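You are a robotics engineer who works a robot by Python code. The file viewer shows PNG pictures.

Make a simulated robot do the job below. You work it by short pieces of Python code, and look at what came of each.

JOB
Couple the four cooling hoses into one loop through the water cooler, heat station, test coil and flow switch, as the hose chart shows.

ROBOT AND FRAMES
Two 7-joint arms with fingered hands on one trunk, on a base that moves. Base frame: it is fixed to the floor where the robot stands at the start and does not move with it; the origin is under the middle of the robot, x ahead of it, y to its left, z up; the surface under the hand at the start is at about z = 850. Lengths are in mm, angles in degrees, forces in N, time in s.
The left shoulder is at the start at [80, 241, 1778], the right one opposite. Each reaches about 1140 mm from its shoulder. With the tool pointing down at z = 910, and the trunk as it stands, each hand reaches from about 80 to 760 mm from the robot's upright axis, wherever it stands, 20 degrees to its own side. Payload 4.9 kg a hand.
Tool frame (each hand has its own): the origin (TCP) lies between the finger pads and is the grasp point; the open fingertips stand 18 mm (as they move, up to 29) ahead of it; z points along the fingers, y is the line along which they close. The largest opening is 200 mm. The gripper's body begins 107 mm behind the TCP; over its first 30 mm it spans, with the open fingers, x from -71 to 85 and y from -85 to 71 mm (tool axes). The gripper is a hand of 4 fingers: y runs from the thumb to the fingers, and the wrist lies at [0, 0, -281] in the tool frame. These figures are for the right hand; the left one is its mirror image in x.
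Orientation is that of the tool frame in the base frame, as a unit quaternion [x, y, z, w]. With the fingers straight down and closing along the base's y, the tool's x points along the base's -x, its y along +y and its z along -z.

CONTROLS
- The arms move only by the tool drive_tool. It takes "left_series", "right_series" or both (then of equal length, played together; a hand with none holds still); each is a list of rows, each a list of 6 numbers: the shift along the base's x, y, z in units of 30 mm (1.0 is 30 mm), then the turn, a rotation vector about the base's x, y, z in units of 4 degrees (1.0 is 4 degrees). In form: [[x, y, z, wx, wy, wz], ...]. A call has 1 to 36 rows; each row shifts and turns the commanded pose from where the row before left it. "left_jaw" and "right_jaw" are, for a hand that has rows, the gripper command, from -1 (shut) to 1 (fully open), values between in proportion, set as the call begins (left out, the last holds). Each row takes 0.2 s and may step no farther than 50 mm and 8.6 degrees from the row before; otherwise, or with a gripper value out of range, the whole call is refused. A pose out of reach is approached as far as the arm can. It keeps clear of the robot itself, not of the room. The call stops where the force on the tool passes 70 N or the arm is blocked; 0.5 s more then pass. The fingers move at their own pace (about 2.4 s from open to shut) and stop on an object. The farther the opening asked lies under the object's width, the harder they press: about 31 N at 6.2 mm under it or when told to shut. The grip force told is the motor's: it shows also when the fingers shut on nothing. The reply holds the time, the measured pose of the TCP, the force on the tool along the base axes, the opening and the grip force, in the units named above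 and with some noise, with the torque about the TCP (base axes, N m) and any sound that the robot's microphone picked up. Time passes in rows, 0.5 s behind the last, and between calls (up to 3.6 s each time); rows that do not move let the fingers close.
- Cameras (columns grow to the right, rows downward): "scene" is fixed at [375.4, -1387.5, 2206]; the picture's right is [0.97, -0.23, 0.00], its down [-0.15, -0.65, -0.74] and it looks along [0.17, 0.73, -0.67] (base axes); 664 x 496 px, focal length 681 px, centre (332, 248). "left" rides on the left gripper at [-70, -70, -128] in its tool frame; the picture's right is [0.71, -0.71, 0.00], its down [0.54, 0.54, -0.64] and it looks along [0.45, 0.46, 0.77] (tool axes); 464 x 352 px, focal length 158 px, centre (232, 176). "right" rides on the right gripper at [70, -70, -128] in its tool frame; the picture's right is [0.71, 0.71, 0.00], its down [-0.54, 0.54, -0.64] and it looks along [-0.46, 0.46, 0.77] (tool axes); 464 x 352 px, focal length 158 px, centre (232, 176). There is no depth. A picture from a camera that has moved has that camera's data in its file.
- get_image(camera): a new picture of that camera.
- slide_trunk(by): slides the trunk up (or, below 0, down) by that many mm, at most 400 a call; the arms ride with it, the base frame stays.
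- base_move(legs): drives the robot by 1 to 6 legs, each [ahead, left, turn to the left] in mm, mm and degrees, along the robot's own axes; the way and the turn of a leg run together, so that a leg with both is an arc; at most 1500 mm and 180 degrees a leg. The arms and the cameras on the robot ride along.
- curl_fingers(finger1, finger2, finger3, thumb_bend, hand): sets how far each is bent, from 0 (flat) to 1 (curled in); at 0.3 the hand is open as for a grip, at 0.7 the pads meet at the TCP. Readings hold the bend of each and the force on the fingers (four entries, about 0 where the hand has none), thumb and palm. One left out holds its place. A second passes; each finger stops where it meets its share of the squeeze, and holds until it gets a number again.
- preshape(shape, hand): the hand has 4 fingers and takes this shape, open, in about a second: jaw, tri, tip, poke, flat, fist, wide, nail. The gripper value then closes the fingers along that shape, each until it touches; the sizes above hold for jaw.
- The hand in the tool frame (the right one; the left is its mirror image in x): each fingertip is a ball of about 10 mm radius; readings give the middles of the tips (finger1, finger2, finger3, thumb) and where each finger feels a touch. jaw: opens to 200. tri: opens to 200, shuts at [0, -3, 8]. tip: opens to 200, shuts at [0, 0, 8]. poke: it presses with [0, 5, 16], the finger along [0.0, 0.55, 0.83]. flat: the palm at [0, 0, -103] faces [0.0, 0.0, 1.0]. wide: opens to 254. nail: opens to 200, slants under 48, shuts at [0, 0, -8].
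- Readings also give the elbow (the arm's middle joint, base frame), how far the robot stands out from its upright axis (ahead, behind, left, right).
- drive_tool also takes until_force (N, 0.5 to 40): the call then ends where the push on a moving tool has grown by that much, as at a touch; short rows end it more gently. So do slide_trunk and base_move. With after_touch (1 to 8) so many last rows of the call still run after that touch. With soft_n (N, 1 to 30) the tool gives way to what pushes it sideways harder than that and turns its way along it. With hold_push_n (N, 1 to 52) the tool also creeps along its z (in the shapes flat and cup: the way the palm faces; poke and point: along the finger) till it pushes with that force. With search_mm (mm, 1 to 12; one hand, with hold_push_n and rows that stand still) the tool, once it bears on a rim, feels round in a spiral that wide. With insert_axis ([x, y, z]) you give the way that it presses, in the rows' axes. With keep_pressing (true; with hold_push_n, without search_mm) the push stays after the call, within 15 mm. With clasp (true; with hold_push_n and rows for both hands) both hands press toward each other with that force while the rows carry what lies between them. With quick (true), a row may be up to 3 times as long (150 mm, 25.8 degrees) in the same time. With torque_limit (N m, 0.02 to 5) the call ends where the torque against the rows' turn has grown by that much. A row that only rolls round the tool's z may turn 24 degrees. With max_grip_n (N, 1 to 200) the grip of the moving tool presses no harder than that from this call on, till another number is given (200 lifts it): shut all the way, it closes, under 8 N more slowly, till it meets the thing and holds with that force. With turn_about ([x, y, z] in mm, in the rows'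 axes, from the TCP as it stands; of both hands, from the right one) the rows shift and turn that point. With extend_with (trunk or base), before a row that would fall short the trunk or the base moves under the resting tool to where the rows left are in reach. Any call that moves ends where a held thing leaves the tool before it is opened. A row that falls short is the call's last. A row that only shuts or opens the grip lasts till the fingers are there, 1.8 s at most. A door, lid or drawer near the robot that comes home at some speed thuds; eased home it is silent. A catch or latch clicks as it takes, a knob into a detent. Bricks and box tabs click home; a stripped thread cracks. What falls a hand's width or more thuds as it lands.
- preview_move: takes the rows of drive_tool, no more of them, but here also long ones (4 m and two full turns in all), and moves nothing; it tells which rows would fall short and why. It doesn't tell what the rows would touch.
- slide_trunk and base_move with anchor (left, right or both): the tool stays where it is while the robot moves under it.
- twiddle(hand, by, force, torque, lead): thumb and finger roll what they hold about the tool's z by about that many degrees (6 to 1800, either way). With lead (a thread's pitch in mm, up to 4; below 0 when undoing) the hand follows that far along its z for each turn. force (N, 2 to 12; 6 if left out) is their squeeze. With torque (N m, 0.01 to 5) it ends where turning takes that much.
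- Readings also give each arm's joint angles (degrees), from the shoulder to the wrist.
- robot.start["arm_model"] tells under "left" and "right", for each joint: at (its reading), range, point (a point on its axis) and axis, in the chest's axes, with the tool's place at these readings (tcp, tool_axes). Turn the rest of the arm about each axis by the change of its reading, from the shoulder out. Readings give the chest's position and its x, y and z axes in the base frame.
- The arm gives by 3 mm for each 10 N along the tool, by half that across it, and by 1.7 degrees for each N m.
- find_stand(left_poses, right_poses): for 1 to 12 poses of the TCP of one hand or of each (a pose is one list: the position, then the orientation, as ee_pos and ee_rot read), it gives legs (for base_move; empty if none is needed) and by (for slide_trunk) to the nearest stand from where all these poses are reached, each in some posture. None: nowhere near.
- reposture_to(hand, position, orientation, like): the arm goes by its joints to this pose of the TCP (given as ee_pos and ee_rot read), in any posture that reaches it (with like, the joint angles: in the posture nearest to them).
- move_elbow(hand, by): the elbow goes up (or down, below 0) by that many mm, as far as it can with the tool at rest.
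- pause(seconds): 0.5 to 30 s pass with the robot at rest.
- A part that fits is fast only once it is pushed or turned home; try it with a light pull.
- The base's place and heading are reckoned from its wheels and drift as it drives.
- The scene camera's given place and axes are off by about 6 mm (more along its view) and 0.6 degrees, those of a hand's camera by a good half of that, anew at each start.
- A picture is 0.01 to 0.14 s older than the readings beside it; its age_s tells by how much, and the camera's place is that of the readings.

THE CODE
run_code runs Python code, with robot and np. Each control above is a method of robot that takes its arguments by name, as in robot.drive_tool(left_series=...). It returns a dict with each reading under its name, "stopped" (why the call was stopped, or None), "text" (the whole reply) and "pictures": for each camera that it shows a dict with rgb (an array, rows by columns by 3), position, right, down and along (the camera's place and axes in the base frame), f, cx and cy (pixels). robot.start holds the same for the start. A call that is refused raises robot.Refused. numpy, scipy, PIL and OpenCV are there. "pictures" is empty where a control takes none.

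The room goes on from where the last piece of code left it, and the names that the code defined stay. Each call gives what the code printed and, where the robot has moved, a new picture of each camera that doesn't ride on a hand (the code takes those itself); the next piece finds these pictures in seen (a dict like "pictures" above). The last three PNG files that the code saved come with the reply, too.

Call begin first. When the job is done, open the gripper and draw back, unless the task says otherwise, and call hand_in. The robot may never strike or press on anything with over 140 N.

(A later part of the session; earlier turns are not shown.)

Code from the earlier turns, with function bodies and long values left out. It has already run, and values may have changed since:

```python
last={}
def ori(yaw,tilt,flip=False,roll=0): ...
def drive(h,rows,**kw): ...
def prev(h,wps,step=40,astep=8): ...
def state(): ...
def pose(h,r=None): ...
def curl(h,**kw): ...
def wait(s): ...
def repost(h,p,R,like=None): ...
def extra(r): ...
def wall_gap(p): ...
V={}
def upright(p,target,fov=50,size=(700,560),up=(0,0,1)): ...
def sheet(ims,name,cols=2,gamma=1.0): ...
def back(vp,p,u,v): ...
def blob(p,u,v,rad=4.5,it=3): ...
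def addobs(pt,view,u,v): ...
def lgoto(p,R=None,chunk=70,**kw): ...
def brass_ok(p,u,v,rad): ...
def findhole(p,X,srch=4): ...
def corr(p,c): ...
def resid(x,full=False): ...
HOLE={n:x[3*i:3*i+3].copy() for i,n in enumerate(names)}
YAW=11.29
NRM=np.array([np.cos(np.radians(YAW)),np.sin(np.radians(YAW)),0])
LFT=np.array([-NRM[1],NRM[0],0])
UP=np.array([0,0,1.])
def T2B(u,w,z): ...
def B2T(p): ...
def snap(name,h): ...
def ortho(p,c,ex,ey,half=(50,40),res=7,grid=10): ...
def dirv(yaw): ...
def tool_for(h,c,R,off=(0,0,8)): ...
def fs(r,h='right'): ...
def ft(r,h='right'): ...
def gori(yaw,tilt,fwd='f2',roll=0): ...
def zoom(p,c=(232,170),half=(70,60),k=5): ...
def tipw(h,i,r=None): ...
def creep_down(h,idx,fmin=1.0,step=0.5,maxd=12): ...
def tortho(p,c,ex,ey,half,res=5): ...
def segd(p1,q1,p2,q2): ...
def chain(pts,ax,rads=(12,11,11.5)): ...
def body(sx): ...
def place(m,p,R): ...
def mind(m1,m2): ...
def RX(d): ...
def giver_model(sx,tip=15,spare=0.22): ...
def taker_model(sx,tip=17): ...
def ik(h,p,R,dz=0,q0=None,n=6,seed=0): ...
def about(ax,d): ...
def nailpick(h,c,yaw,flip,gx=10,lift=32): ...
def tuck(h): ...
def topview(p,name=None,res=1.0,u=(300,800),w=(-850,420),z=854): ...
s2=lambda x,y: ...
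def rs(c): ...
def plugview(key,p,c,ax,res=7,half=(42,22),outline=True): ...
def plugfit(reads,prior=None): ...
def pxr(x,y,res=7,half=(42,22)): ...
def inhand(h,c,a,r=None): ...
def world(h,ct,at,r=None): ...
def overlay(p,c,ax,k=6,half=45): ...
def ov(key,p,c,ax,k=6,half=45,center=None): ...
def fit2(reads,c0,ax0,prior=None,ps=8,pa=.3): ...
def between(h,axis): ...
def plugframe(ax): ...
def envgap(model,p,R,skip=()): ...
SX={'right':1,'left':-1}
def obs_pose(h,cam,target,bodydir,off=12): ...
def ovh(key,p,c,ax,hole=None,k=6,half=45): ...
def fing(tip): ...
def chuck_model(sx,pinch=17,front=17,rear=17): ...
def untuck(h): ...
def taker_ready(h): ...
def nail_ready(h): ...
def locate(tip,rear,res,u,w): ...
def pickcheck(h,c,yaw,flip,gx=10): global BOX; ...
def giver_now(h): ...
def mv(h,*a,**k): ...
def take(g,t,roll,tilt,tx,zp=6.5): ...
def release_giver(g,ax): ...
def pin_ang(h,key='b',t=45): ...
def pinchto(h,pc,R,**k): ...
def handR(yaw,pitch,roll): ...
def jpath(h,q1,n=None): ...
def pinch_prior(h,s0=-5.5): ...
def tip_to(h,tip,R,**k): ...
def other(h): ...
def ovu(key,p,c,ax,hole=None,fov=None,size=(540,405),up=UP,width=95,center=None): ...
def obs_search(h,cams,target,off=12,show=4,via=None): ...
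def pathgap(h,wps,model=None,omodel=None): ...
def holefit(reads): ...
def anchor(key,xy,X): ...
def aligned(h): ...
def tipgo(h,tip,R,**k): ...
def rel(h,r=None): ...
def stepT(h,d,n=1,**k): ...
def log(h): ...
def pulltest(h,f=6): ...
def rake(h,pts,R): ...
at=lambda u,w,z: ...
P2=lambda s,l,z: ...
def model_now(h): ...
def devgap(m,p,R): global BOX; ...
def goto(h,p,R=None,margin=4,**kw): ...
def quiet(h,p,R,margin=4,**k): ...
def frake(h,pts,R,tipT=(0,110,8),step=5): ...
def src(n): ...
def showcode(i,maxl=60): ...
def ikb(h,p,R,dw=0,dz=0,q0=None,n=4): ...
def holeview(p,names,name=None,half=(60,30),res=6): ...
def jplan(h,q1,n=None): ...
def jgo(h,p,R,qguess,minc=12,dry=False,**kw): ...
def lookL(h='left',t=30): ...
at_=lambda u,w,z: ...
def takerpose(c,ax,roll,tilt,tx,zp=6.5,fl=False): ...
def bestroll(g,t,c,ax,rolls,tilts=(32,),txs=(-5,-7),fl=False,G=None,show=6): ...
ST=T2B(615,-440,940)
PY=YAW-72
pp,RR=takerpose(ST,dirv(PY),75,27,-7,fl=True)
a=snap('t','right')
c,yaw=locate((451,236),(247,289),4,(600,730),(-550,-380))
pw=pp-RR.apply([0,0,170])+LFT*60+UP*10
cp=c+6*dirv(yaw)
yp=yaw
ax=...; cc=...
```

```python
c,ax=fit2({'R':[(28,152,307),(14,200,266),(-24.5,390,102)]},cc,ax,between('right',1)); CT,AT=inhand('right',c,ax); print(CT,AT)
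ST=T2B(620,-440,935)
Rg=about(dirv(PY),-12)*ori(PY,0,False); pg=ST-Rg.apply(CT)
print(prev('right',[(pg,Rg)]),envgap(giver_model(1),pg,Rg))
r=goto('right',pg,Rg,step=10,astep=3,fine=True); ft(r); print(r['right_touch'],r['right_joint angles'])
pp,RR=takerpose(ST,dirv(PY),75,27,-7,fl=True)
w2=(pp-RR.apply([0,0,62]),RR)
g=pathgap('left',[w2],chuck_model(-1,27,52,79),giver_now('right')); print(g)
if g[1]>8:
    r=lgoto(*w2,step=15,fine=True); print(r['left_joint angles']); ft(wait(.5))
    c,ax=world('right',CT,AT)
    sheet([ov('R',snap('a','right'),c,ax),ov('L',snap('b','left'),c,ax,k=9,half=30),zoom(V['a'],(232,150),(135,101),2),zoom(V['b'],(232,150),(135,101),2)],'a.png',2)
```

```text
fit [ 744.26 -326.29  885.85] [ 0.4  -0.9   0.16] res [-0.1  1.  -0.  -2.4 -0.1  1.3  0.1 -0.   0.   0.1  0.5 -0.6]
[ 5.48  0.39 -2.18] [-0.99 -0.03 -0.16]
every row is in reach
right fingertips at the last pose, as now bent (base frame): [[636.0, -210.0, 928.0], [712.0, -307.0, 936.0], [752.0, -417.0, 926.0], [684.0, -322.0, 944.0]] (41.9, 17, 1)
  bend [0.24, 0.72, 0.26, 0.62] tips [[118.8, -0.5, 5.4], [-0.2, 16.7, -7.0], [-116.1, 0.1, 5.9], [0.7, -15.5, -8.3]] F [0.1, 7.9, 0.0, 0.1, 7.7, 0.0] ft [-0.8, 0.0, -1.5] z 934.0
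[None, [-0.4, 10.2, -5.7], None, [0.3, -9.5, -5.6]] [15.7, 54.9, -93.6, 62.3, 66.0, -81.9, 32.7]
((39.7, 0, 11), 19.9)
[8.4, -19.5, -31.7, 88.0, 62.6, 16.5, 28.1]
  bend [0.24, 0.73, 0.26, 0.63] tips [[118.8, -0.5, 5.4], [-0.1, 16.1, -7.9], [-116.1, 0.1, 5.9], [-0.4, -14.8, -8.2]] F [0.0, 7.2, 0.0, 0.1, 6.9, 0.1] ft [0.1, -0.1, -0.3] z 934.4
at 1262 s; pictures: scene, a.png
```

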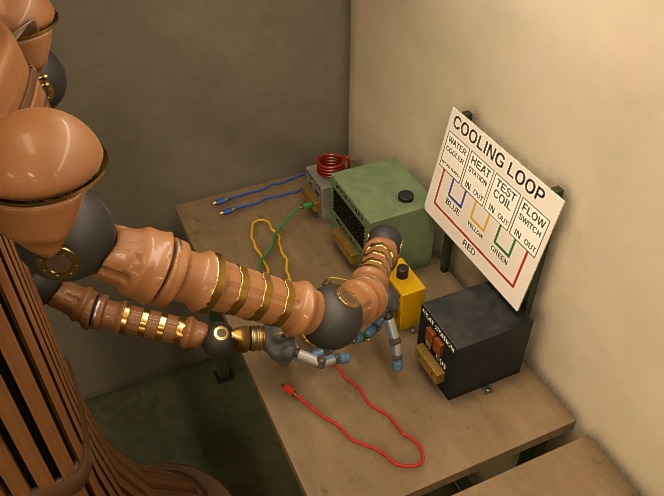

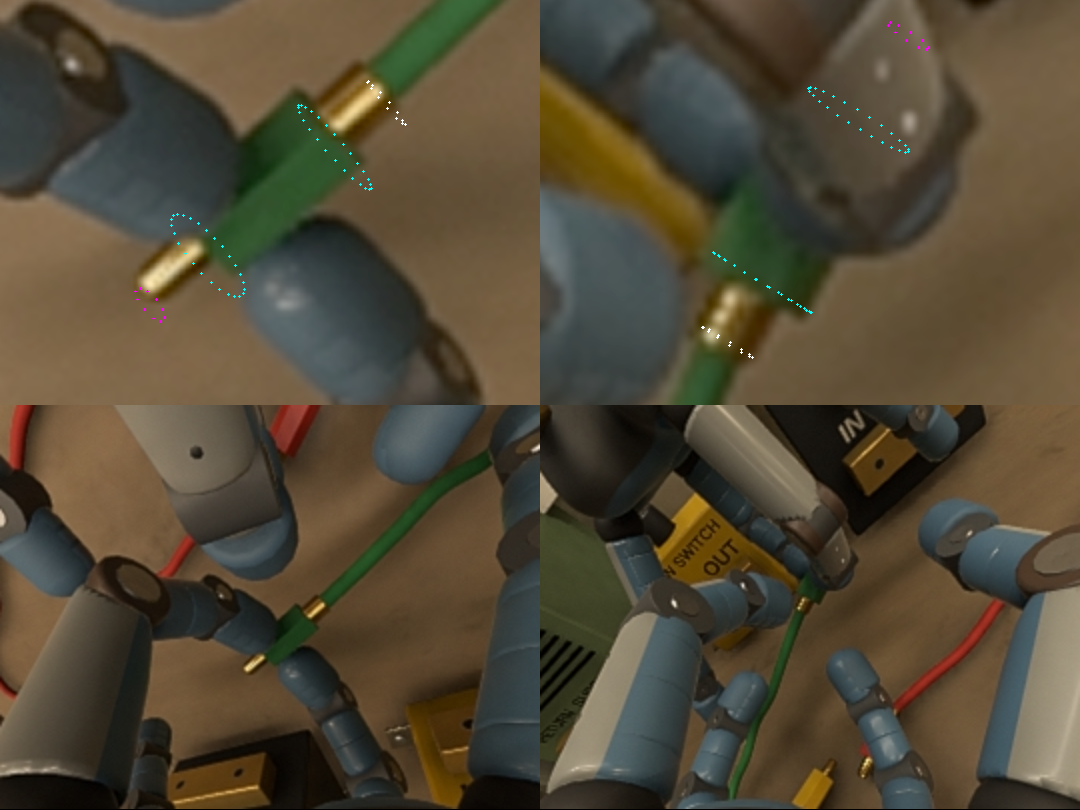

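```python
c,ax=fit2({'R':[(28,141,289),(14,203,249),(-24.5,378,81)],'L':[(-24.5,185,345),(-14,218,290)]},c,ax,between('right',1)); CT,AT=inhand('right',c,ax); print(CT,AT,B2T(c),B2T(ax))
res=bestroll('right','left',c,ax,(65,75,85),(15,22,30),(-6,-7.5),True,show=10)
```

```text
fit [ 692.76 -311.05  936.58] [ 0.52 -0.85  0.08] res [-2.8 -1.1  1.9 -1.2 -1.8  1.5  0.3 -0.2  1.1  0.7 -0.3 -0.1  0.  -0.1 -0.3 -3.8]
[ 6.17 -2.17 -1.81] [-1.    0.03 -0.08] [ 618.46 -440.66  936.58] [ 0.35 -0.93  0.08]
(2.5, 15, 75, -7.5, (2.5, 5, 5), (6.8, 5, 5), 26.5)
(2.4, 22, 75, -7.5, (2.4, 5, 5), (7.3, 8, 7), 25.5)
(1.7, 15, 75, -6, (1.7, 2, 5), (5.9, 5, 5), 26.6)
(1.6, 22, 75, -6, (1.6, 5, 5), (6.9, 5, 5), 25.6)
(0.7, 15, 85, -7.5, (0.7, 5, 5), (3.7, 4, 5), 16.4)
(0.6, 22, 85, -7.5, (0.6, 5, 5), (5.4, 5, 5), 15.7)
(0.5, 22, 65, -7.5, (0.5, 2, 5), (5.7, 2, 5), 36.8)
(0.5, 15, 65, -7.5, (0.5, 2, 5), (5.7, 2, 5), 38.0)
(-0.1, 15, 85, -6, (-0.1, 5, 5), (2.4, 4, 5), 16.5)
(-0.3, 22, 85, -6, (-0.3, 5, 5), (4.4, 5, 5), 15.8)
at 1262 s; pictures: none, as the robot has not moved
```

```python
def take(g,t,roll,tilt,tx,zp=6.5,fl=False):
    c,ax=world(g,CT,AT); pp,RR=takerpose(c,ax,roll,tilt,tx,zp,fl)
    r=mv(t,pp-RR.apply([0,0,55]),RR,step=10); r=mv(t,pp-RR.apply([0,0,30]),RR,fine=True,step=10)
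    r=goto(t,pp,RR,step=3,until_force=2.5)
    wait(.5); ct,at=inhand(t,*world(g,CT,AT)); s=-ct[1]/at[1]; e=ct+at*s; print('axis at pinch plane',e,'s',round(s,1),last[t+'_finger forces'],last[g+'_finger forces'],last[t+'_ft_force'])
    if r['stopped']: return False
    if abs(e[0])>1 or abs(e[2]-zp)>1.2 or abs(s-tx)>1.2:
        p,Rl=pose(t); goto(t,p+Rl.apply(ct+at*tx-[0,0,zp]),Rl,step=2,until_force=2.5)
        ct,at=inhand(t,*world(g,CT,AT)); s=-ct[1]/at[1]; print(' now',ct+at*s,round(s,1))
    curl(t,finger1=0.665,finger3=0.665); curl(t,finger1=0.76,finger3=0.76); r=wait(1); ft(r,t); print('   giver',r[g+'_finger forces'],r[g+'_ft_force'],r.get(t+'_touch'))
    return min(r[t+'_finger forces'][0],r[t+'_finger forces'][2])>4
ok=take('right','left',75,22,-7,5.8,True); print(ok)
c,ax=world('right',CT,AT)
sheet([ov('R',snap('a','right'),c,ax),ov('L',snap('b','left'),c,ax)],'a.png',2)
```

```text
axis at pinch plane [-0.54  0.    6.67] s -5.8 [0.0, 0.0, 0.0, 0.0, 0.0, 0.0] [0.0, 7.4, 0.0, 0.0, 7.3, 0.0] [0.2, 0.0, -0.5]
 now [-0.97  0.    5.78] -5.7
  bend [0.69, 0.53, 0.67, 0.43] tips [[-14.2, 0.1, 6.8], [0.2, 51.9, 7.5], [16.9, -0.1, 7.9], [0.9, -79.9, 7.9]] F [8.5, 0.1, 9.1, 0.0, 0.0, 0.1] ft [-1.1, -1.2, 1.4] z 936.2
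   giver [0.0, 7.9, 0.0, 0.0, 7.3, 0.0] [0.7, 0.8, -0.1] [[-6.9, -0.9, 8.1], None, [9.4, -0.8, 6.5], None]
True
at 1271 s; pictures: scene, a.png
```

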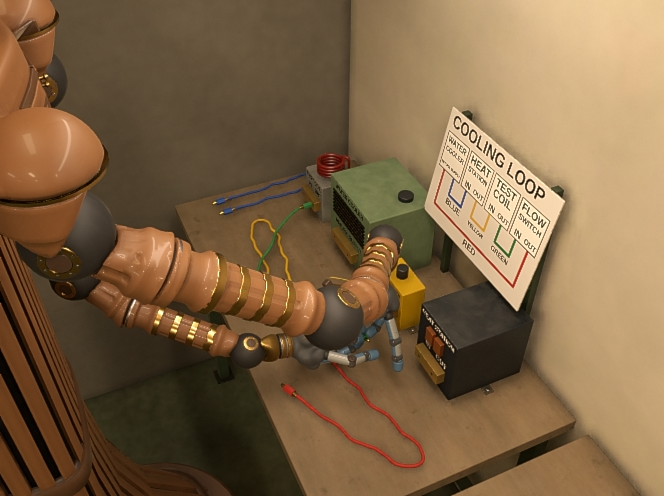

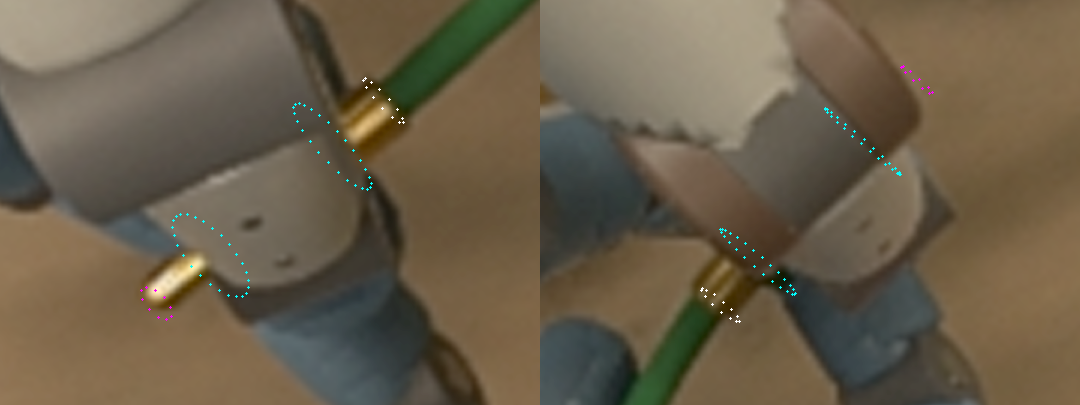

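```python
ok=release_giver('right',ax); print(ok); ft(last,'left')
p,Rr=pose('right'); goto('right',T2B(600,-560,1060),ori(PY,0,False)); goto('right',T2B(560,-760,1080),ori(PY,0,False))
wait(.3); ft(last,'left'); print(last['left_touch'])
def pin_ang(h,t=45,fl=False):
    a=np.array([0,np.cos(np.radians(t))*(-1 if fl else 1),np.sin(np.radians(t))]); return world(h,np.array([0,0,7.])+5.5*a,a)
def lookpin(h,t,fl):
    b=snap('b',h); return [ov('L',b,*pin_ang(h,t,fl)),zoom(b,(232,150),(135,101),2)]
sheet(lookpin('left',22,True),'a.png',2)
```

```text
True
  bend [0.69, 0.53, 0.67, 0.43] tips [[-14.3, 1.3, 7.8], [0.2, 51.9, 7.5], [16.9, -0.1, 7.9], [0.9, -79.9, 7.9]] F [8.5, 0.0, 9.2, 0.0, 0.1, 0.0] ft [-0.4, 0.6, -0.9] z 936.1
Traceback (most recent call last):
  File "code145", line 3, in <module>
    wait(.3); ft(last,'left'); print(last['left_touch'])
    ~~~~^^^^
  File "code7", line 8, in wait
    def wait(s): return upd(robot.pause(seconds=s))
                            ~~~~~~~~~~~^^^^^^^^^^^
Refused: 0.3 is not a number from 0.5 to 30
at 1280 s; pictures: scene
```

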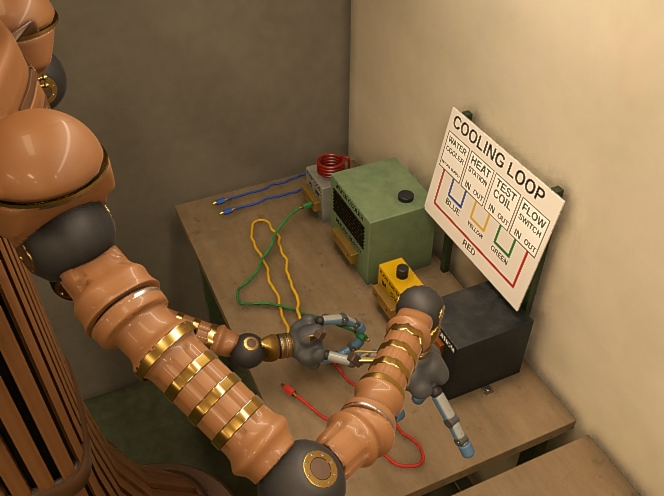

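```python
def pin_ang(h,t=45,fl=False):
    a=np.array([0,np.cos(np.radians(t))*(-1 if fl else 1),np.sin(np.radians(t))]); return world(h,np.array([0,0,7.])+5.5*a,a)
def lookpin(h,t,fl):
    b=snap('b',h); return [ov('L',b,*pin_ang(h,t,fl)),zoom(b,(232,150),(135,101),2)]
ims=lookpin('left',22,True)
R3=handR(YAW-55,-5,-90); tg=T2B(625,-445,955)
print(prev('left',[(tg-R3.apply([0,0,8]),R3)]),ik('left',tg,R3,q0=last['left_joint angles'])[0][:4])
r=pinchto('left',tg,R3,step=8,astep=3); ft(r,'left'); print(r['left_touch'],r['left_joint angles']); wait(.5)
sheet(ims+lookpin('left',50,True),'a.png',2)
```

```text
every row is in reach
left fingertips at the last pose, as now bent (base frame): [[701.0, -311.0, 970.0], [736.0, -274.0, 956.0], [698.0, -311.0, 939.0], [645.0, -370.0, 956.0]] (0.0, 62.0, array([-29.,   1.,  24.,  67., 102., -50., -25.]), array([  99., -178., 1173.]))
  bend [0.69, 0.53, 0.67, 0.43] tips [[-14.2, 1.9, 5.7], [0.2, 51.9, 7.5], [16.3, -0.9, 8.3], [0.9, -79.9, 7.9]] F [8.4, 0.0, 9.2, 0.0, 0.1, 0.0] ft [0.0, 1.3, -1.1] z 956.7
[[-7.1, 1.1, 7.1], None, [9.8, 0.4, 7.1], None] [-87.7, -3.8, 76.7, 69.4, -72.1, 46.7, 155.1]
at 1292 s; pictures: scene, a.png
```

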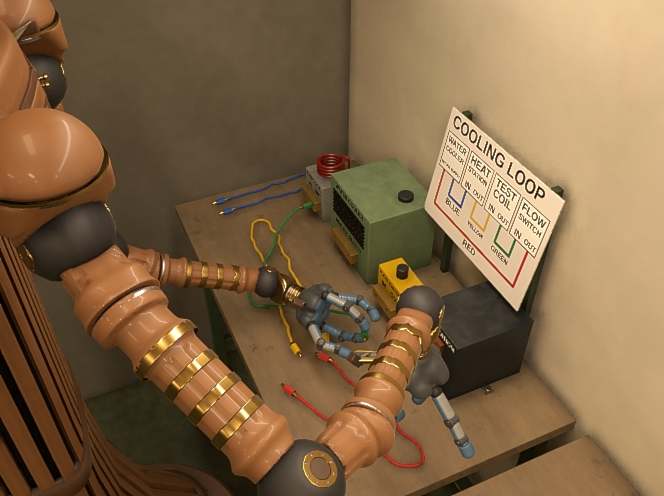

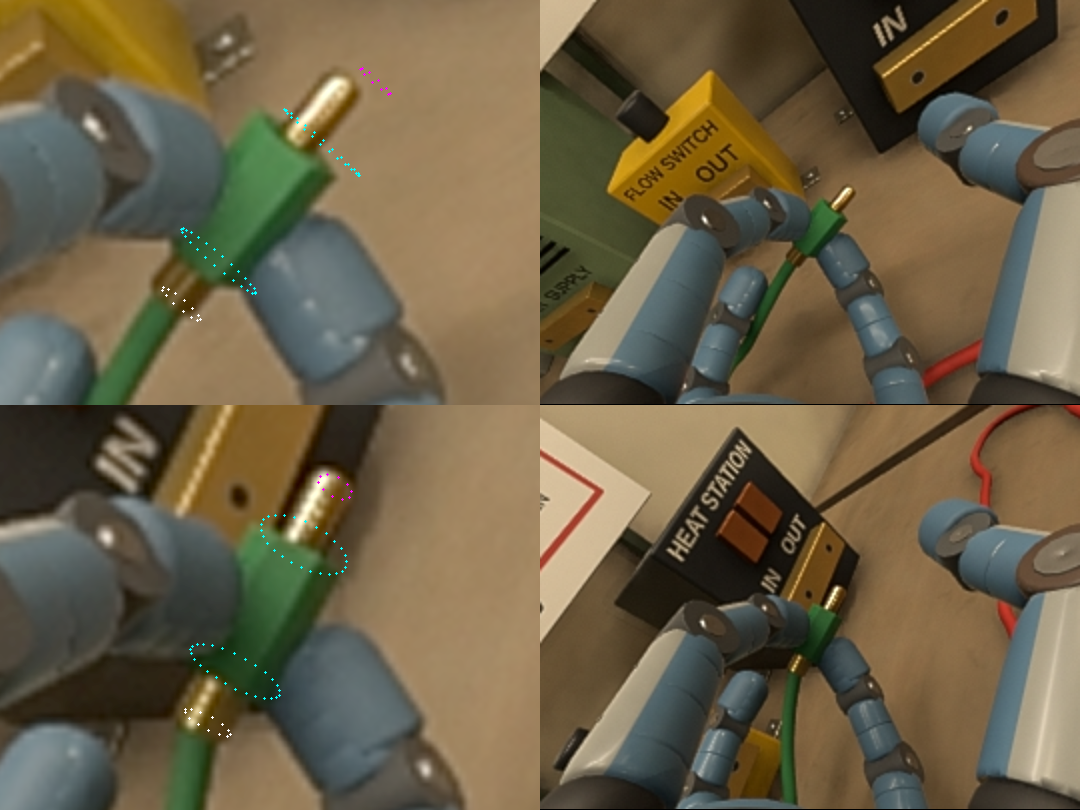

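```python
ims=[]
for b_,t_ in ((0.58,55),(0.62,60),(0.65,72)):
    r=curl('left',finger2=b_,thumb_bend=b_); ft(r,'left'); print(r['left_touch'])
    ims.append(lookpin('left',t_,True)[0])
    if min(r['left_finger forces'][0],r['left_finger forces'][2])<4: break
sheet(ims,'a.png',2)
```

```text
bend [0.69, 0.57, 0.67, 0.57] tips [[-14.2, 1.9, 5.7], [0.8, 42.1, 8.3], [16.3, -0.9, 8.3], [-0.1, -42.5, 8.1]] F [8.5, 0.0, 9.2, 0.0, 0.0, 0.1] ft [0.2, 0.7, -0.2] z 956.8
[[-7.5, 0.9, 7.1], None, [9.8, -0.2, 7.1], None]
  bend [0.69, 0.62, 0.67, 0.62] tips [[-14.2, 1.9, 5.7], [0.8, 30.3, 7.9], [16.3, -0.9, 8.3], [-0.6, -29.5, 8.0]] F [8.5, 0.0, 9.1, 0.1, 0.0, 0.0] ft [-0.6, -0.2, -0.8] z 956.8
[[-7.3, 0.3, 6.8], None, [10.4, 0.2, 7.1], None]
  bend [0.7, 0.65, 0.68, 0.66] tips [[-12.7, 3.0, 6.2], [0.5, 22.8, 9.3], [15.5, -0.5, 7.8], [-0.2, -20.3, 7.7]] F [8.4, 0.8, 8.1, 0.0, 1.6, 0.0] ft [0.5, 0.5, -0.4] z 957.0
[[-8.0, 0.9, 7.6], [3.4, 14.5, 7.9], [9.3, 0.0, 6.9], [-3.0, -15.1, 13.0]]
at 1294 s; pictures: scene, a.png
```

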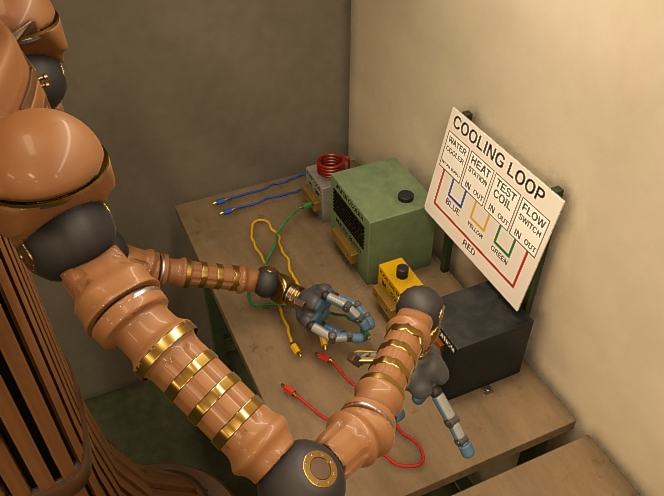

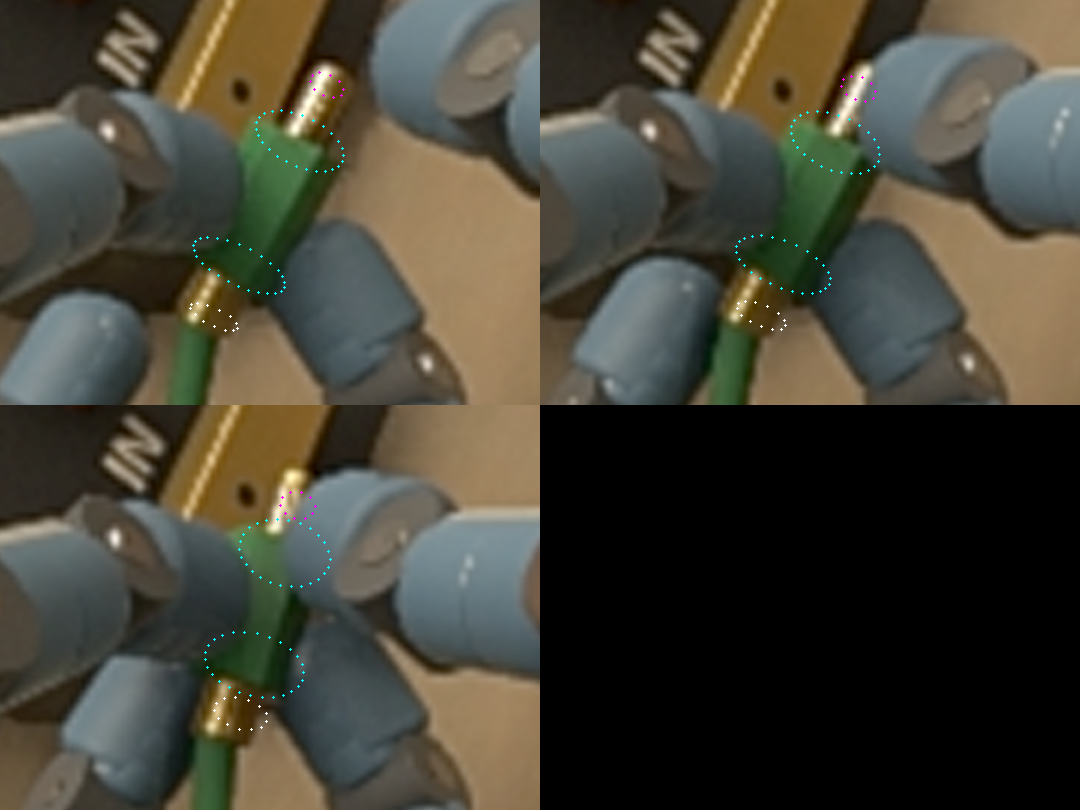

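```python
r=curl('left',finger2=0.69,thumb_bend=0.69); ft(r,'left'); print(r['left_touch']); ims=[lookpin('left',80,True)[0]]
r=curl('left',finger2=0.75,thumb_bend=0.75); r=wait(.5); ft(r,'left'); print(r['left_touch']); ims.append(lookpin('left',88,True)[0])
sheet(ims,'a.png',2)
```

```text
bend [0.7, 0.64, 0.68, 0.7] tips [[-13.1, 6.6, 6.0], [0.2, 21.1, 11.0], [16.0, -0.2, 8.1], [0.1, -11.0, 11.2]] F [10.0, 4.1, 7.3, 0.0, 10.6, 0.0] ft [-0.3, -0.4, -0.7] z 957.0
[[-9.1, 3.7, 10.1], [2.1, 15.3, 8.6], [9.0, 1.3, 7.0], [-1.8, -5.3, 12.7]]
  bend [0.7, 0.65, 0.68, 0.69] tips [[-13.0, 4.6, 5.8], [0.5, 19.9, 9.8], [16.3, -0.8, 6.5], [-0.2, -11.9, 8.1]] F [10.8, 7.5, 8.6, 0.1, 9.9, 0.1] ft [0.5, 0.6, 0.4] z 957.0
[[-8.3, 1.7, 9.2], [1.4, 13.5, 9.2], [9.4, 0.6, 6.4], [-0.5, -5.0, 10.1]]
at 1298 s; pictures: scene, a.png
```

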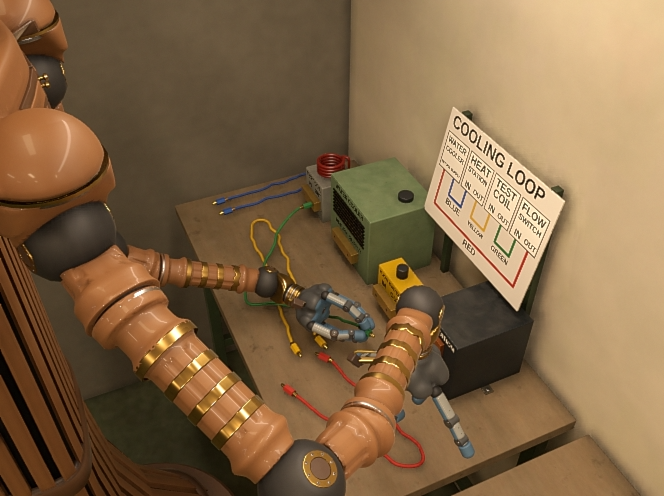

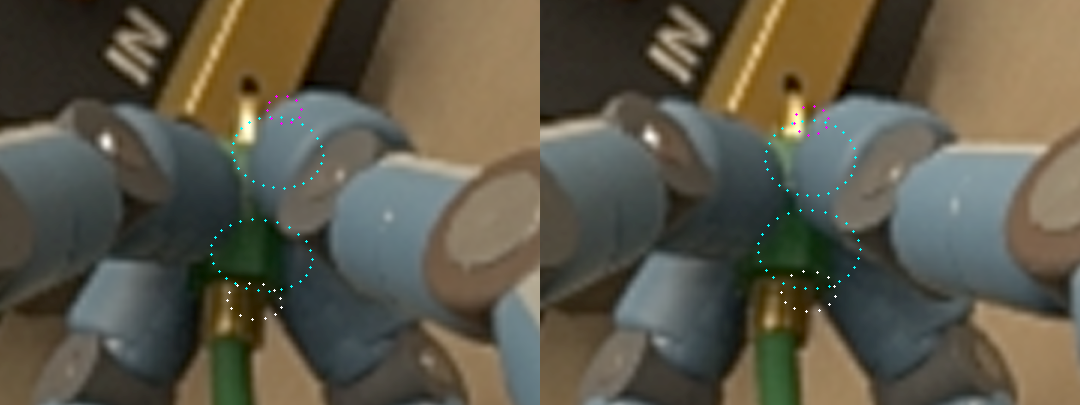

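```python
Hh=HOLE['flowIN']-LFT*2
CT,AT=np.array([0.5,3,12.]),np.array([0,-0.15,1.]); AT/=np.linalg.norm(AT)
Ra=handR(YAW-10,-7,-100); Ri=handR(YAW,-9,-135)
pa=T2B(650,-350,945); pi_=Hh-NRM*28-Ri.apply(CT+28*AT)
print(prev('left',[(pa,Ra),(pi_,Ri)]),envgap(model_now('left'),pi_,Ri))
r=lgoto(pa,Ra,step=10,astep=4); ft(r,'left'); print(r['left_joint angles'])
r=lgoto(pi_-NRM*12+UP*8,Ri,step=10,astep=4); r=goto('left',pi_,Ri,step=5,until_force=4); ft(r,'left'); print(r['left_joint angles'],r['left_touch'])
drive('right',[[0]*6]*2,max_grip_n=200); curl('right',finger1=0.6,finger3=0.6,finger2=0.6,thumb_bend=0.6); ft(wait(2))
B=obs_search('right',[Hh-NRM*75-LFT*50+UP*255,Hh-NRM*60-LFT*70+UP*240],Hh-NRM*25,show=3)
A=obs_search('right',[Hh-NRM*70-LFT*190+UP*170,Hh-NRM*70-LFT*190+UP*110,Hh-NRM*70-LFT*230+UP*80],Hh-NRM*25,show=6)
```

```text
every row is in reach
left fingertips at the last pose, as now bent (base frame): [[714.0, -157.0, 918.0], [714.0, -155.0, 898.0], [717.0, -181.0, 902.0], [720.0, -177.0, 921.0]] (19.4, 6, 11)
  bend [0.7, 0.65, 0.68, 0.69] tips [[-13.0, 4.6, 5.8], [0.5, 19.9, 9.8], [14.8, -0.6, 6.8], [-0.2, -10.9, 8.0]] F [10.5, 7.8, 8.3, 0.0, 10.4, 0.1] ft [-0.1, -0.2, 0.1] z 944.6
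[-11.0, -8.4, -9.1, 76.7, 37.8, 18.7, 63.6]
  bend [0.7, 0.65, 0.68, 0.69] tips [[-13.0, 4.6, 5.8], [-1.3, 20.0, 10.4], [14.8, -0.6, 6.8], [-0.2, -10.9, 8.0]] F [10.4, 8.0, 8.3, 0.0, 10.5, 0.1] ft [0.0, 0.6, -0.1] z 914.1
[-9.2, -5.7, -11.3, 71.3, 56.1, 25.7, 84.3] [[-8.2, 3.0, 6.8], [0.7, 14.0, 9.6], [7.8, 0.7, 6.7], [-1.4, -5.9, 11.1]]
  bend [0.6, 0.6, 0.6, 0.6] tips [[34.7, 0.1, 7.6], [-0.2, 35.3, 9.2], [-34.5, -0.3, 8.0], [0.4, -34.8, 8.2]] F [0.0, 0.1, 0.0, 0.1, 0.0, 0.0] ft [-0.5, -0.6, -0.3] z 1077.3
933 (True, array([ 655.3 , -357.54, 1164.4 ]), 0, 18.0, 39.2) [ 682.85 -398.9  1010.4 ]
903 (True, array([ 655.3 , -357.54, 1164.4 ]), 30, 50.0, 26.0) [ 648.37 -388.39 1005.71]
902 (True, array([ 670.3 , -377.54, 1149.4 ]), 30, 37.7, 18.7) [ 655.74 -394.13  989.1 ]
888 (True, array([ 660.3 , -497.54, 1079.4 ]), 30, 30.7, 34.1) [ 651.07 -426.55  934.28]
884 (True, array([ 660.3 , -497.54, 1079.4 ]), 180, 23.2, 39.2) [ 685.64 -343.72 1036.  ]
862 (True, array([ 660.3 , -497.54, 1079.4 ]), 60, 52.3, 16.9) [ 625.76 -406.08  950.46]
858 (True, array([ 660.3 , -497.54, 1079.4 ]), 150, 47.1, 19.7) [ 651.07 -345.45 1024.92]
at 1312 s; pictures: scene
```

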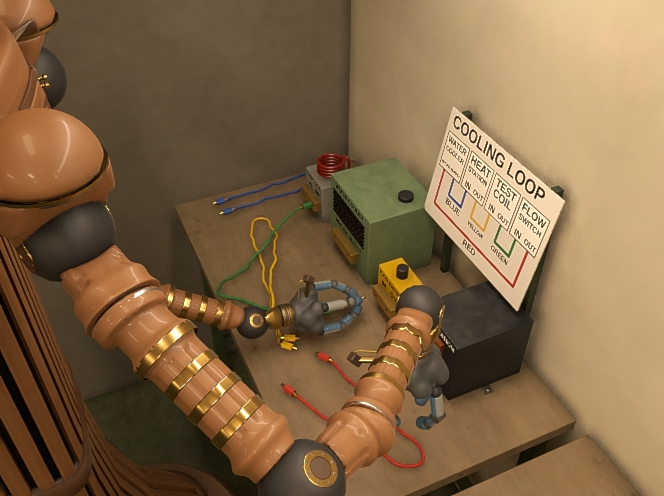

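```python
poA,RoA=A[0][6:8]; poB,RoB=B[1][6:8]
M=place(model_now('left'),*pose('left'))
wA=poA-LFT*70+UP*50-NRM*30
g=pathgap('right',[(wA,RoA),(poA,RoA),(poB-LFT*20,RoB),(poB,RoB)],None,M); print(g,prev('right',[(wA,RoA),(poA,RoA),(poB,RoB)]))
if g[0][0]>12 and g[1]>12:
    goto('right',wA,RoA); r=goto('right',poA,RoA,step=15,until_force=5); wait(.5); pA=snap('A','right')
    r=goto('right',poB-LFT*20,RoB,step=15,until_force=5); r=goto('right',poB,RoB,step=15,until_force=5); wait(.5); pB=snap('B','right')
    c,ax=world('left',CT,AT)
    sheet([ovu('A',pA,c,ax,Hh,width=110),ovu('B',pB,c,ax,Hh,up=NRM,width=120,center=Hh-NRM*35),ovu('L',snap('b','left'),c,ax,Hh,center=c+ax*8)],'a.png',2); ft(last,'left')
```

```text
((30.7, 0, 2), 26.4) every row is in reach
right fingertips at the last pose, as now bent (base frame): [[742.0, -239.0, 1014.0], [729.0, -280.0, 990.0], [682.0, -263.0, 988.0], [696.0, -221.0, 1011.0]]
  bend [0.7, 0.65, 0.68, 0.69] tips [[-13.0, 4.6, 5.8], [-1.3, 20.0, 10.4], [14.8, -0.6, 6.8], [-0.2, -10.9, 8.0]] F [10.2, 8.0, 8.2, 0.0, 10.6, 0.0] ft [0.0, -0.5, 0.1] z 914.3
at 1327 s; pictures: scene, a.png
```

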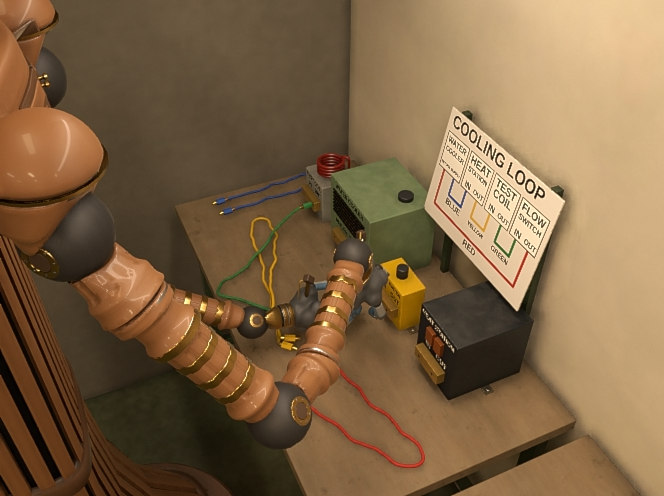

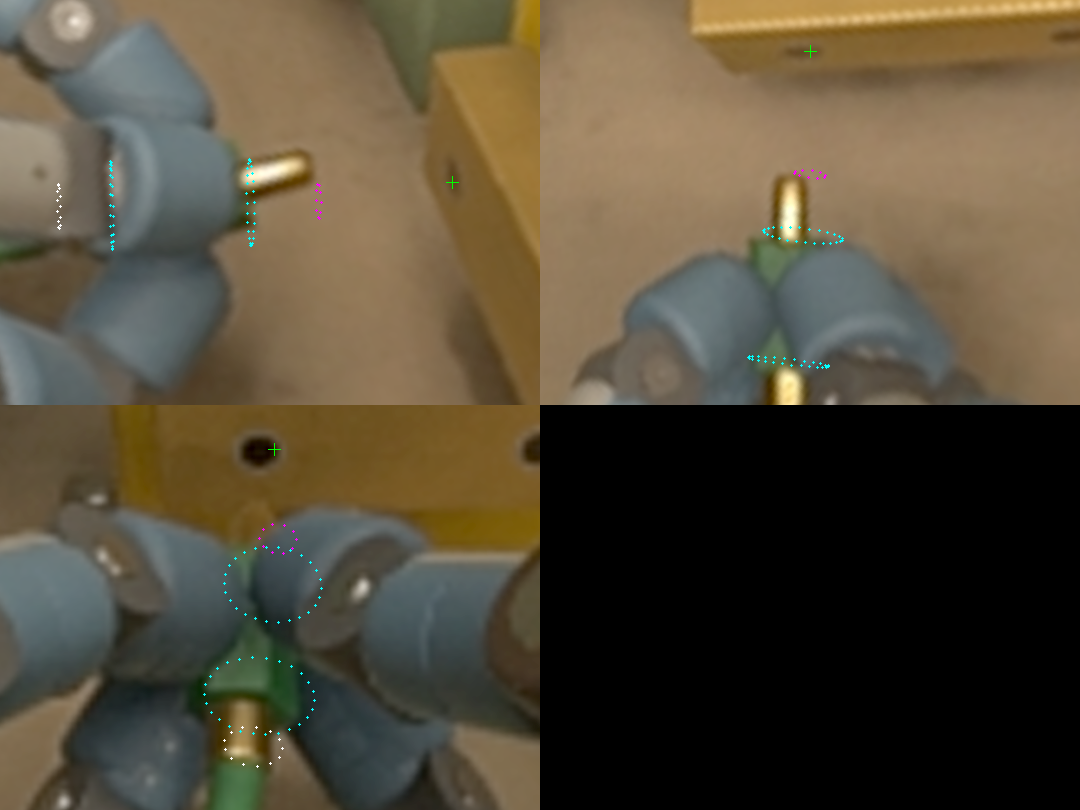

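```python
hr={'A':(452,180),'B':(258,51),'L':(259,46)}
Hm,res=holefit(hr); print(B2T(Hm)-B2T(HOLE['flowIN']),res)
for k in hr: anchor(k,hr[k],Hm)
c,ax=fit2({'A':[(28,311,165),(14,243,181)],'B':[(28,250,175),(14,250,241),(-14,248,367)],'L':[(None,252,110),(-24.5,240,355)]},c,ax)
print(B2T(c+28*ax)-B2T(Hm),B2T(ax)); CT,AT=inhand('left',c,ax); print(CT,AT)
Ri=aligned('left'); m=model_now('left'); print(B2T(Ri.apply([0,0,1])),envgap(m,Hm+NRM*14-Ri.apply(CT+28*AT),Ri),envgap(m,Hm-NRM*6-Ri.apply(CT+28*AT),Ri))
print(mind(place(model_now('right'),*pose('right')),place(m,Hm-Ri.apply(CT+28*AT),Ri)))
sheet([ovu('A2',pA,c,ax,Hm,width=110),ovu('B2',pB,c,ax,Hm,up=NRM,width=120,center=Hh-NRM*35),ovu('L2',V['b'],c,ax,Hm,center=c+ax*8)],'a.png',2)
```

```text
[ 0.9   1.05 -1.56] [array([ 0. , -0.2]), array([ 0. , -0.1]), array([0.1, 0.3])]
fit [ 719.46 -164.22  910.93] [0.98 0.14 0.15] res [ 0.7 -0.   0.   0.1 -1.2  0.2 -1.8  0.6 -2.3  0.2  1.8  1.4 -0.8 -0.1  0.3  0.1 -0.2  0.7]
[-30.19   0.96   7.37] [ 0.99 -0.06  0.15]
[-1.92  4.24 11.22] [-0.17 -0.26  0.95]
[ 0.95  0.06 -0.3 ] (1.3, 11, 5) (21.3, 11, 5)
(np.float64(8.2), 10, 14)
at 1327 s; pictures: a.png
```

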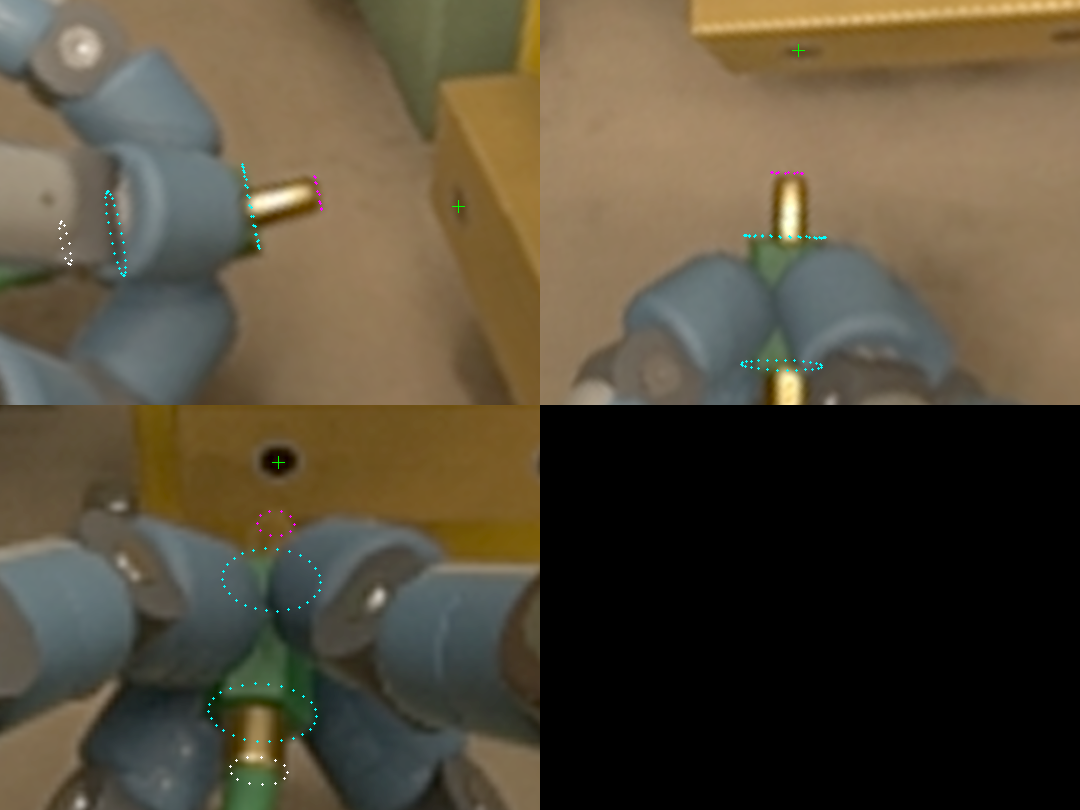

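```python
goto('right',poB+UP*28,RoB,step=10)
Ri=about(LFT,1.5)*Ri
r=tipgo('left',Hm-NRM*15,Ri,step=3,astep=1.5,until_force=4); r=tipgo('left',Hm-NRM*4,Ri,step=2,until_force=4); ft(r,'left'); wait(.5)
c,ax=world('left',CT,AT); print(B2T(c+28*ax)-B2T(Hm),B2T(ax))
pB=snap('B','right')
r=goto('right',poB+UP*10-LFT*40,RoB,step=15); r=goto('right',poA,RoA,step=15,until_force=5); wait(.5); pA=snap('A','right')
c,ax=world('left',CT,AT); print(rel('left'))
sheet([ovu('A',pA,c,ax,Hm,width=70,center=Hm-NRM*12),ovu('B',pB,c,ax,Hm,up=NRM,center=Hm-NRM*12,width=70)],'a.png',2)
```

```text
bend [0.7, 0.65, 0.68, 0.69] tips [[-13.0, 4.6, 5.8], [-1.3, 20.0, 10.4], [14.8, -0.6, 6.8], [-0.2, -10.9, 8.0]] F [10.4, 8.1, 8.2, 0.0, 10.7, 0.0] ft [0.1, -0.3, -0.7] z 913.3
[-3.32  1.38 -0.54] [ 1.   -0.01 -0.02]
[-3.46  1.7  -0.37]
at 1339 s; pictures: scene, a.png
```

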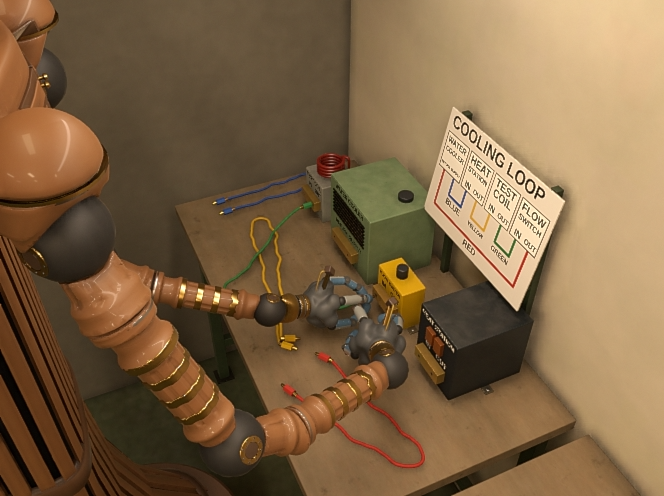

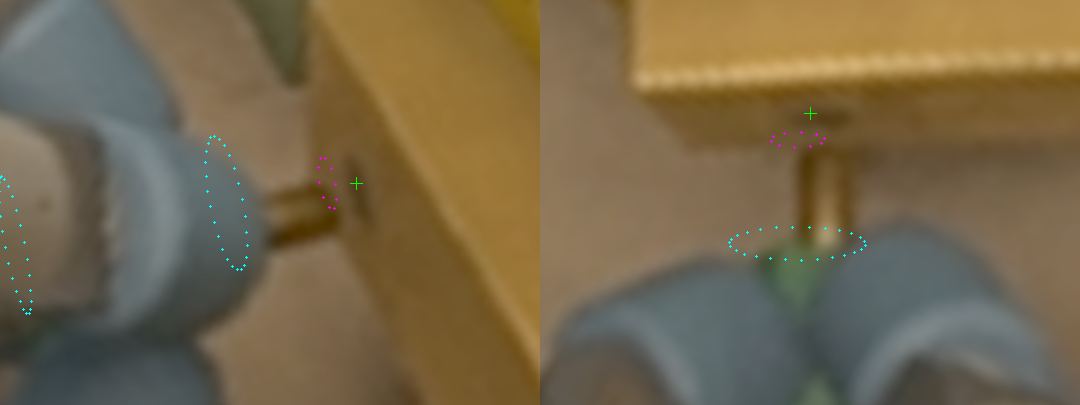

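```python
def insert(h,first=(0,0,0),fmax=22,n=24):
    if any(first): stepT(h,first); log(h)
    snapped=False
    for i in range(n):
        r=stepT(h,(1.5,0,0),2); log(h); F=B2T(r[h+'_ft_force'])
        if 'snap' in r['text']: snapped=True
        if snapped and F[0]<-16: break
        if F[0]<-fmax or (rel(h)[0]<4 and F[0]<-6) or rel(h)[0]>20: break
    return snapped
sn=insert('left',(0,0,1.3)); print(sn); ft(last,'left')
c,ax=world('left',CT,AT)
sheet([ovu('A',snap('A','right'),c,ax,Hm,width=70,center=Hm-NRM*12)],'a.png',1)
```

```text
[-2.97 -0.43  0.33] F [-1.2  -0.88 -1.8 ] [10.4, 8.1, 8.2, 0.0, 10.7, 0.1] []
[-2.11  0.51 -0.4 ] F [-0.94 -0.12 -1.1 ] [10.4, 8.0, 8.2, 0.0, 10.8, 0.1] []
[-1.01  0.39 -0.  ] F [ 0.14 -0.33 -0.9 ] [10.3, 8.2, 8.2, 0.0, 10.7, 0.0] []
[-0.5   0.7   0.23] F [ 0.71 -0.04 -1.  ] [10.3, 8.2, 8.3, 0.0, 10.8, 0.1] []
[2.25 0.16 1.03] F [-0.31 -0.55  1.5 ] [10.7, 8.2, 8.0, 0.0, 12.0, 0.1] []
[ 2.5  -0.08  0.66] F [-1.35  0.88  2.1 ] [11.4, 8.1, 8.1, 0.0, 12.1, 0.0] []
[ 3.42  0.39 -0.41] F [-2.84  0.06  1.8 ] [11.9, 8.2, 8.0, 0.1, 12.3, 0.0] []
[ 5.34 -1.06  0.67] F [-4.43  0.78  1.5 ] [11.6, 8.3, 8.1, 0.1, 12.2, 0.0] []
[ 4.88 -0.18 -0.22] F [-8.24  2.15  4.3 ] [13.1, 8.4, 8.1, 0.0, 12.8, 0.0] []
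[7.3  0.1  1.19] F [-7.24  1.04  4.  ] [12.8, 8.3, 8.2, 0.0, 13.0, 0.0] []
[7.69 0.02 1.39] F [-6.83  1.57  2.5 ] [12.5, 8.4, 8.2, 0.1, 12.8, 0.0] []
[8.4  0.47 1.57] F [-11.41   1.56   4.3 ] [13.5, 8.5, 8.4, 0.0, 13.4, 0.0] []
[8.56 0.41 1.68] F [-11.71   2.13   4.2 ] [13.3, 8.6, 8.4, 0.0, 13.2, 0.0] []
[8.87 0.43 1.51] F [-15.55   1.27   6.1 ] [14.1, 8.7, 8.8, 0.0, 13.9, 0.0] []
[8.99 0.51 1.51] F [-16.55   1.37   5.5 ] [14.4, 8.8, 9.0, 0.0, 14.2, 0.0] []
[ 9.59 -0.53  0.51] F [-18.42   1.74   6.9 ] [14.7, 9.1, 9.1, 0.0, 14.4, 0.0] []
[10.01 -1.02  0.81] F [-18.96   1.54   6.9 ] [14.7, 9.0, 9.2, 0.1, 15.4, 0.1] []
[11.93 -0.52  0.76] F [-21.14   1.88   8.9 ] [15.1, 9.0, 8.9, 0.0, 17.0, 0.0] []
[13.09 -1.82  2.46] F [-21.44   2.95   8.7 ] [15.0, 9.2, 8.9, 0.1, 16.9, 0.1] []
[13.55 -1.05  1.46] F [-23.69   1.36  10.8 ] [15.4, 9.4, 9.0, 0.0, 18.8, 0.0] []
False
  bend [0.69, 0.64, 0.69, 0.69] tips [[-13.7, 5.9, 6.0], [-2.0, 21.4, 10.9], [15.3, 0.3, 6.9], [-0.2, -8.9, 6.1]] F [15.4, 9.4, 9.0, 0.0, 18.8, 0.0] ft [-23.5, -3.3, 10.8] z 915.2
at 1349 s; pictures: scene, a.png
```

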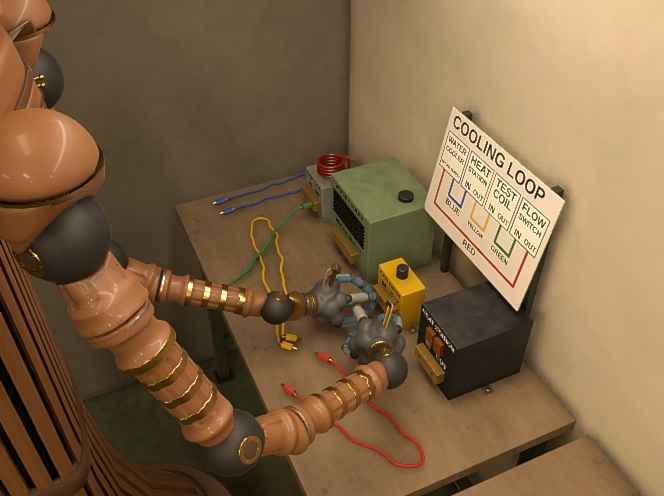

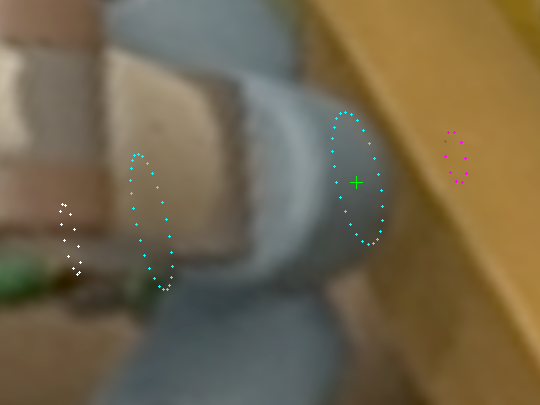

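```python
for i in range(8):
    r=stepT('left',(-1.5,0,0.3),2); log('left')
    if B2T(r['left_ft_force'])[0]>-4: break
ft(last,'left'); print(last['left_touch'])
pA=snap('A','right')
r=goto('right',poB+UP*10-LFT*40,RoB,step=15); r=goto('right',poB+UP*28,RoB,step=15,until_force=5); wait(.5); pB=snap('B','right')
c,ax=world('left',CT,AT)
sheet([ovu('A',pA,c,ax,Hm,width=90,center=Hm-NRM*22),ovu('B',pB,c,ax,Hm,up=NRM,center=Hm-NRM*22,width=90),ovu('L',snap('b','left'),c,ax,Hm,center=c+ax*4)],'a.png',2)
```

```text
[15.83 -1.47  1.01] F [-13.79   0.92   6.3 ] [13.0, 9.3, 8.9, 0.0, 17.3, 0.0] ['heard: snap']
[15.78 -1.46  1.18] F [-13.02  -0.87   4.6 ] [12.4, 9.1, 8.9, 0.1, 16.7, 0.1] []
[15.48 -1.4   1.18] F [-8.16 -0.    4.9 ] [11.5, 8.4, 8.2, 0.0, 16.0, 0.0] []
[16.6  -1.62  0.62] F [-3.71  0.33  2.8 ] [10.4, 8.4, 7.9, 0.0, 14.5, 0.1] []
  bend [0.69, 0.64, 0.69, 0.69] tips [[-13.7, 5.9, 6.0], [-2.0, 21.4, 10.9], [15.3, 0.3, 6.9], [0.0, -10.2, 7.0]] F [10.4, 8.4, 7.9, 0.0, 14.5, 0.1] ft [-3.7, -0.4, 2.8] z 914.3
[[-8.9, 3.3, 8.6], [0.4, 15.2, 8.7], [6.8, 1.2, 5.7], [-1.3, -3.3, 8.0]]
at 1356 s; pictures: scene, a.png
```

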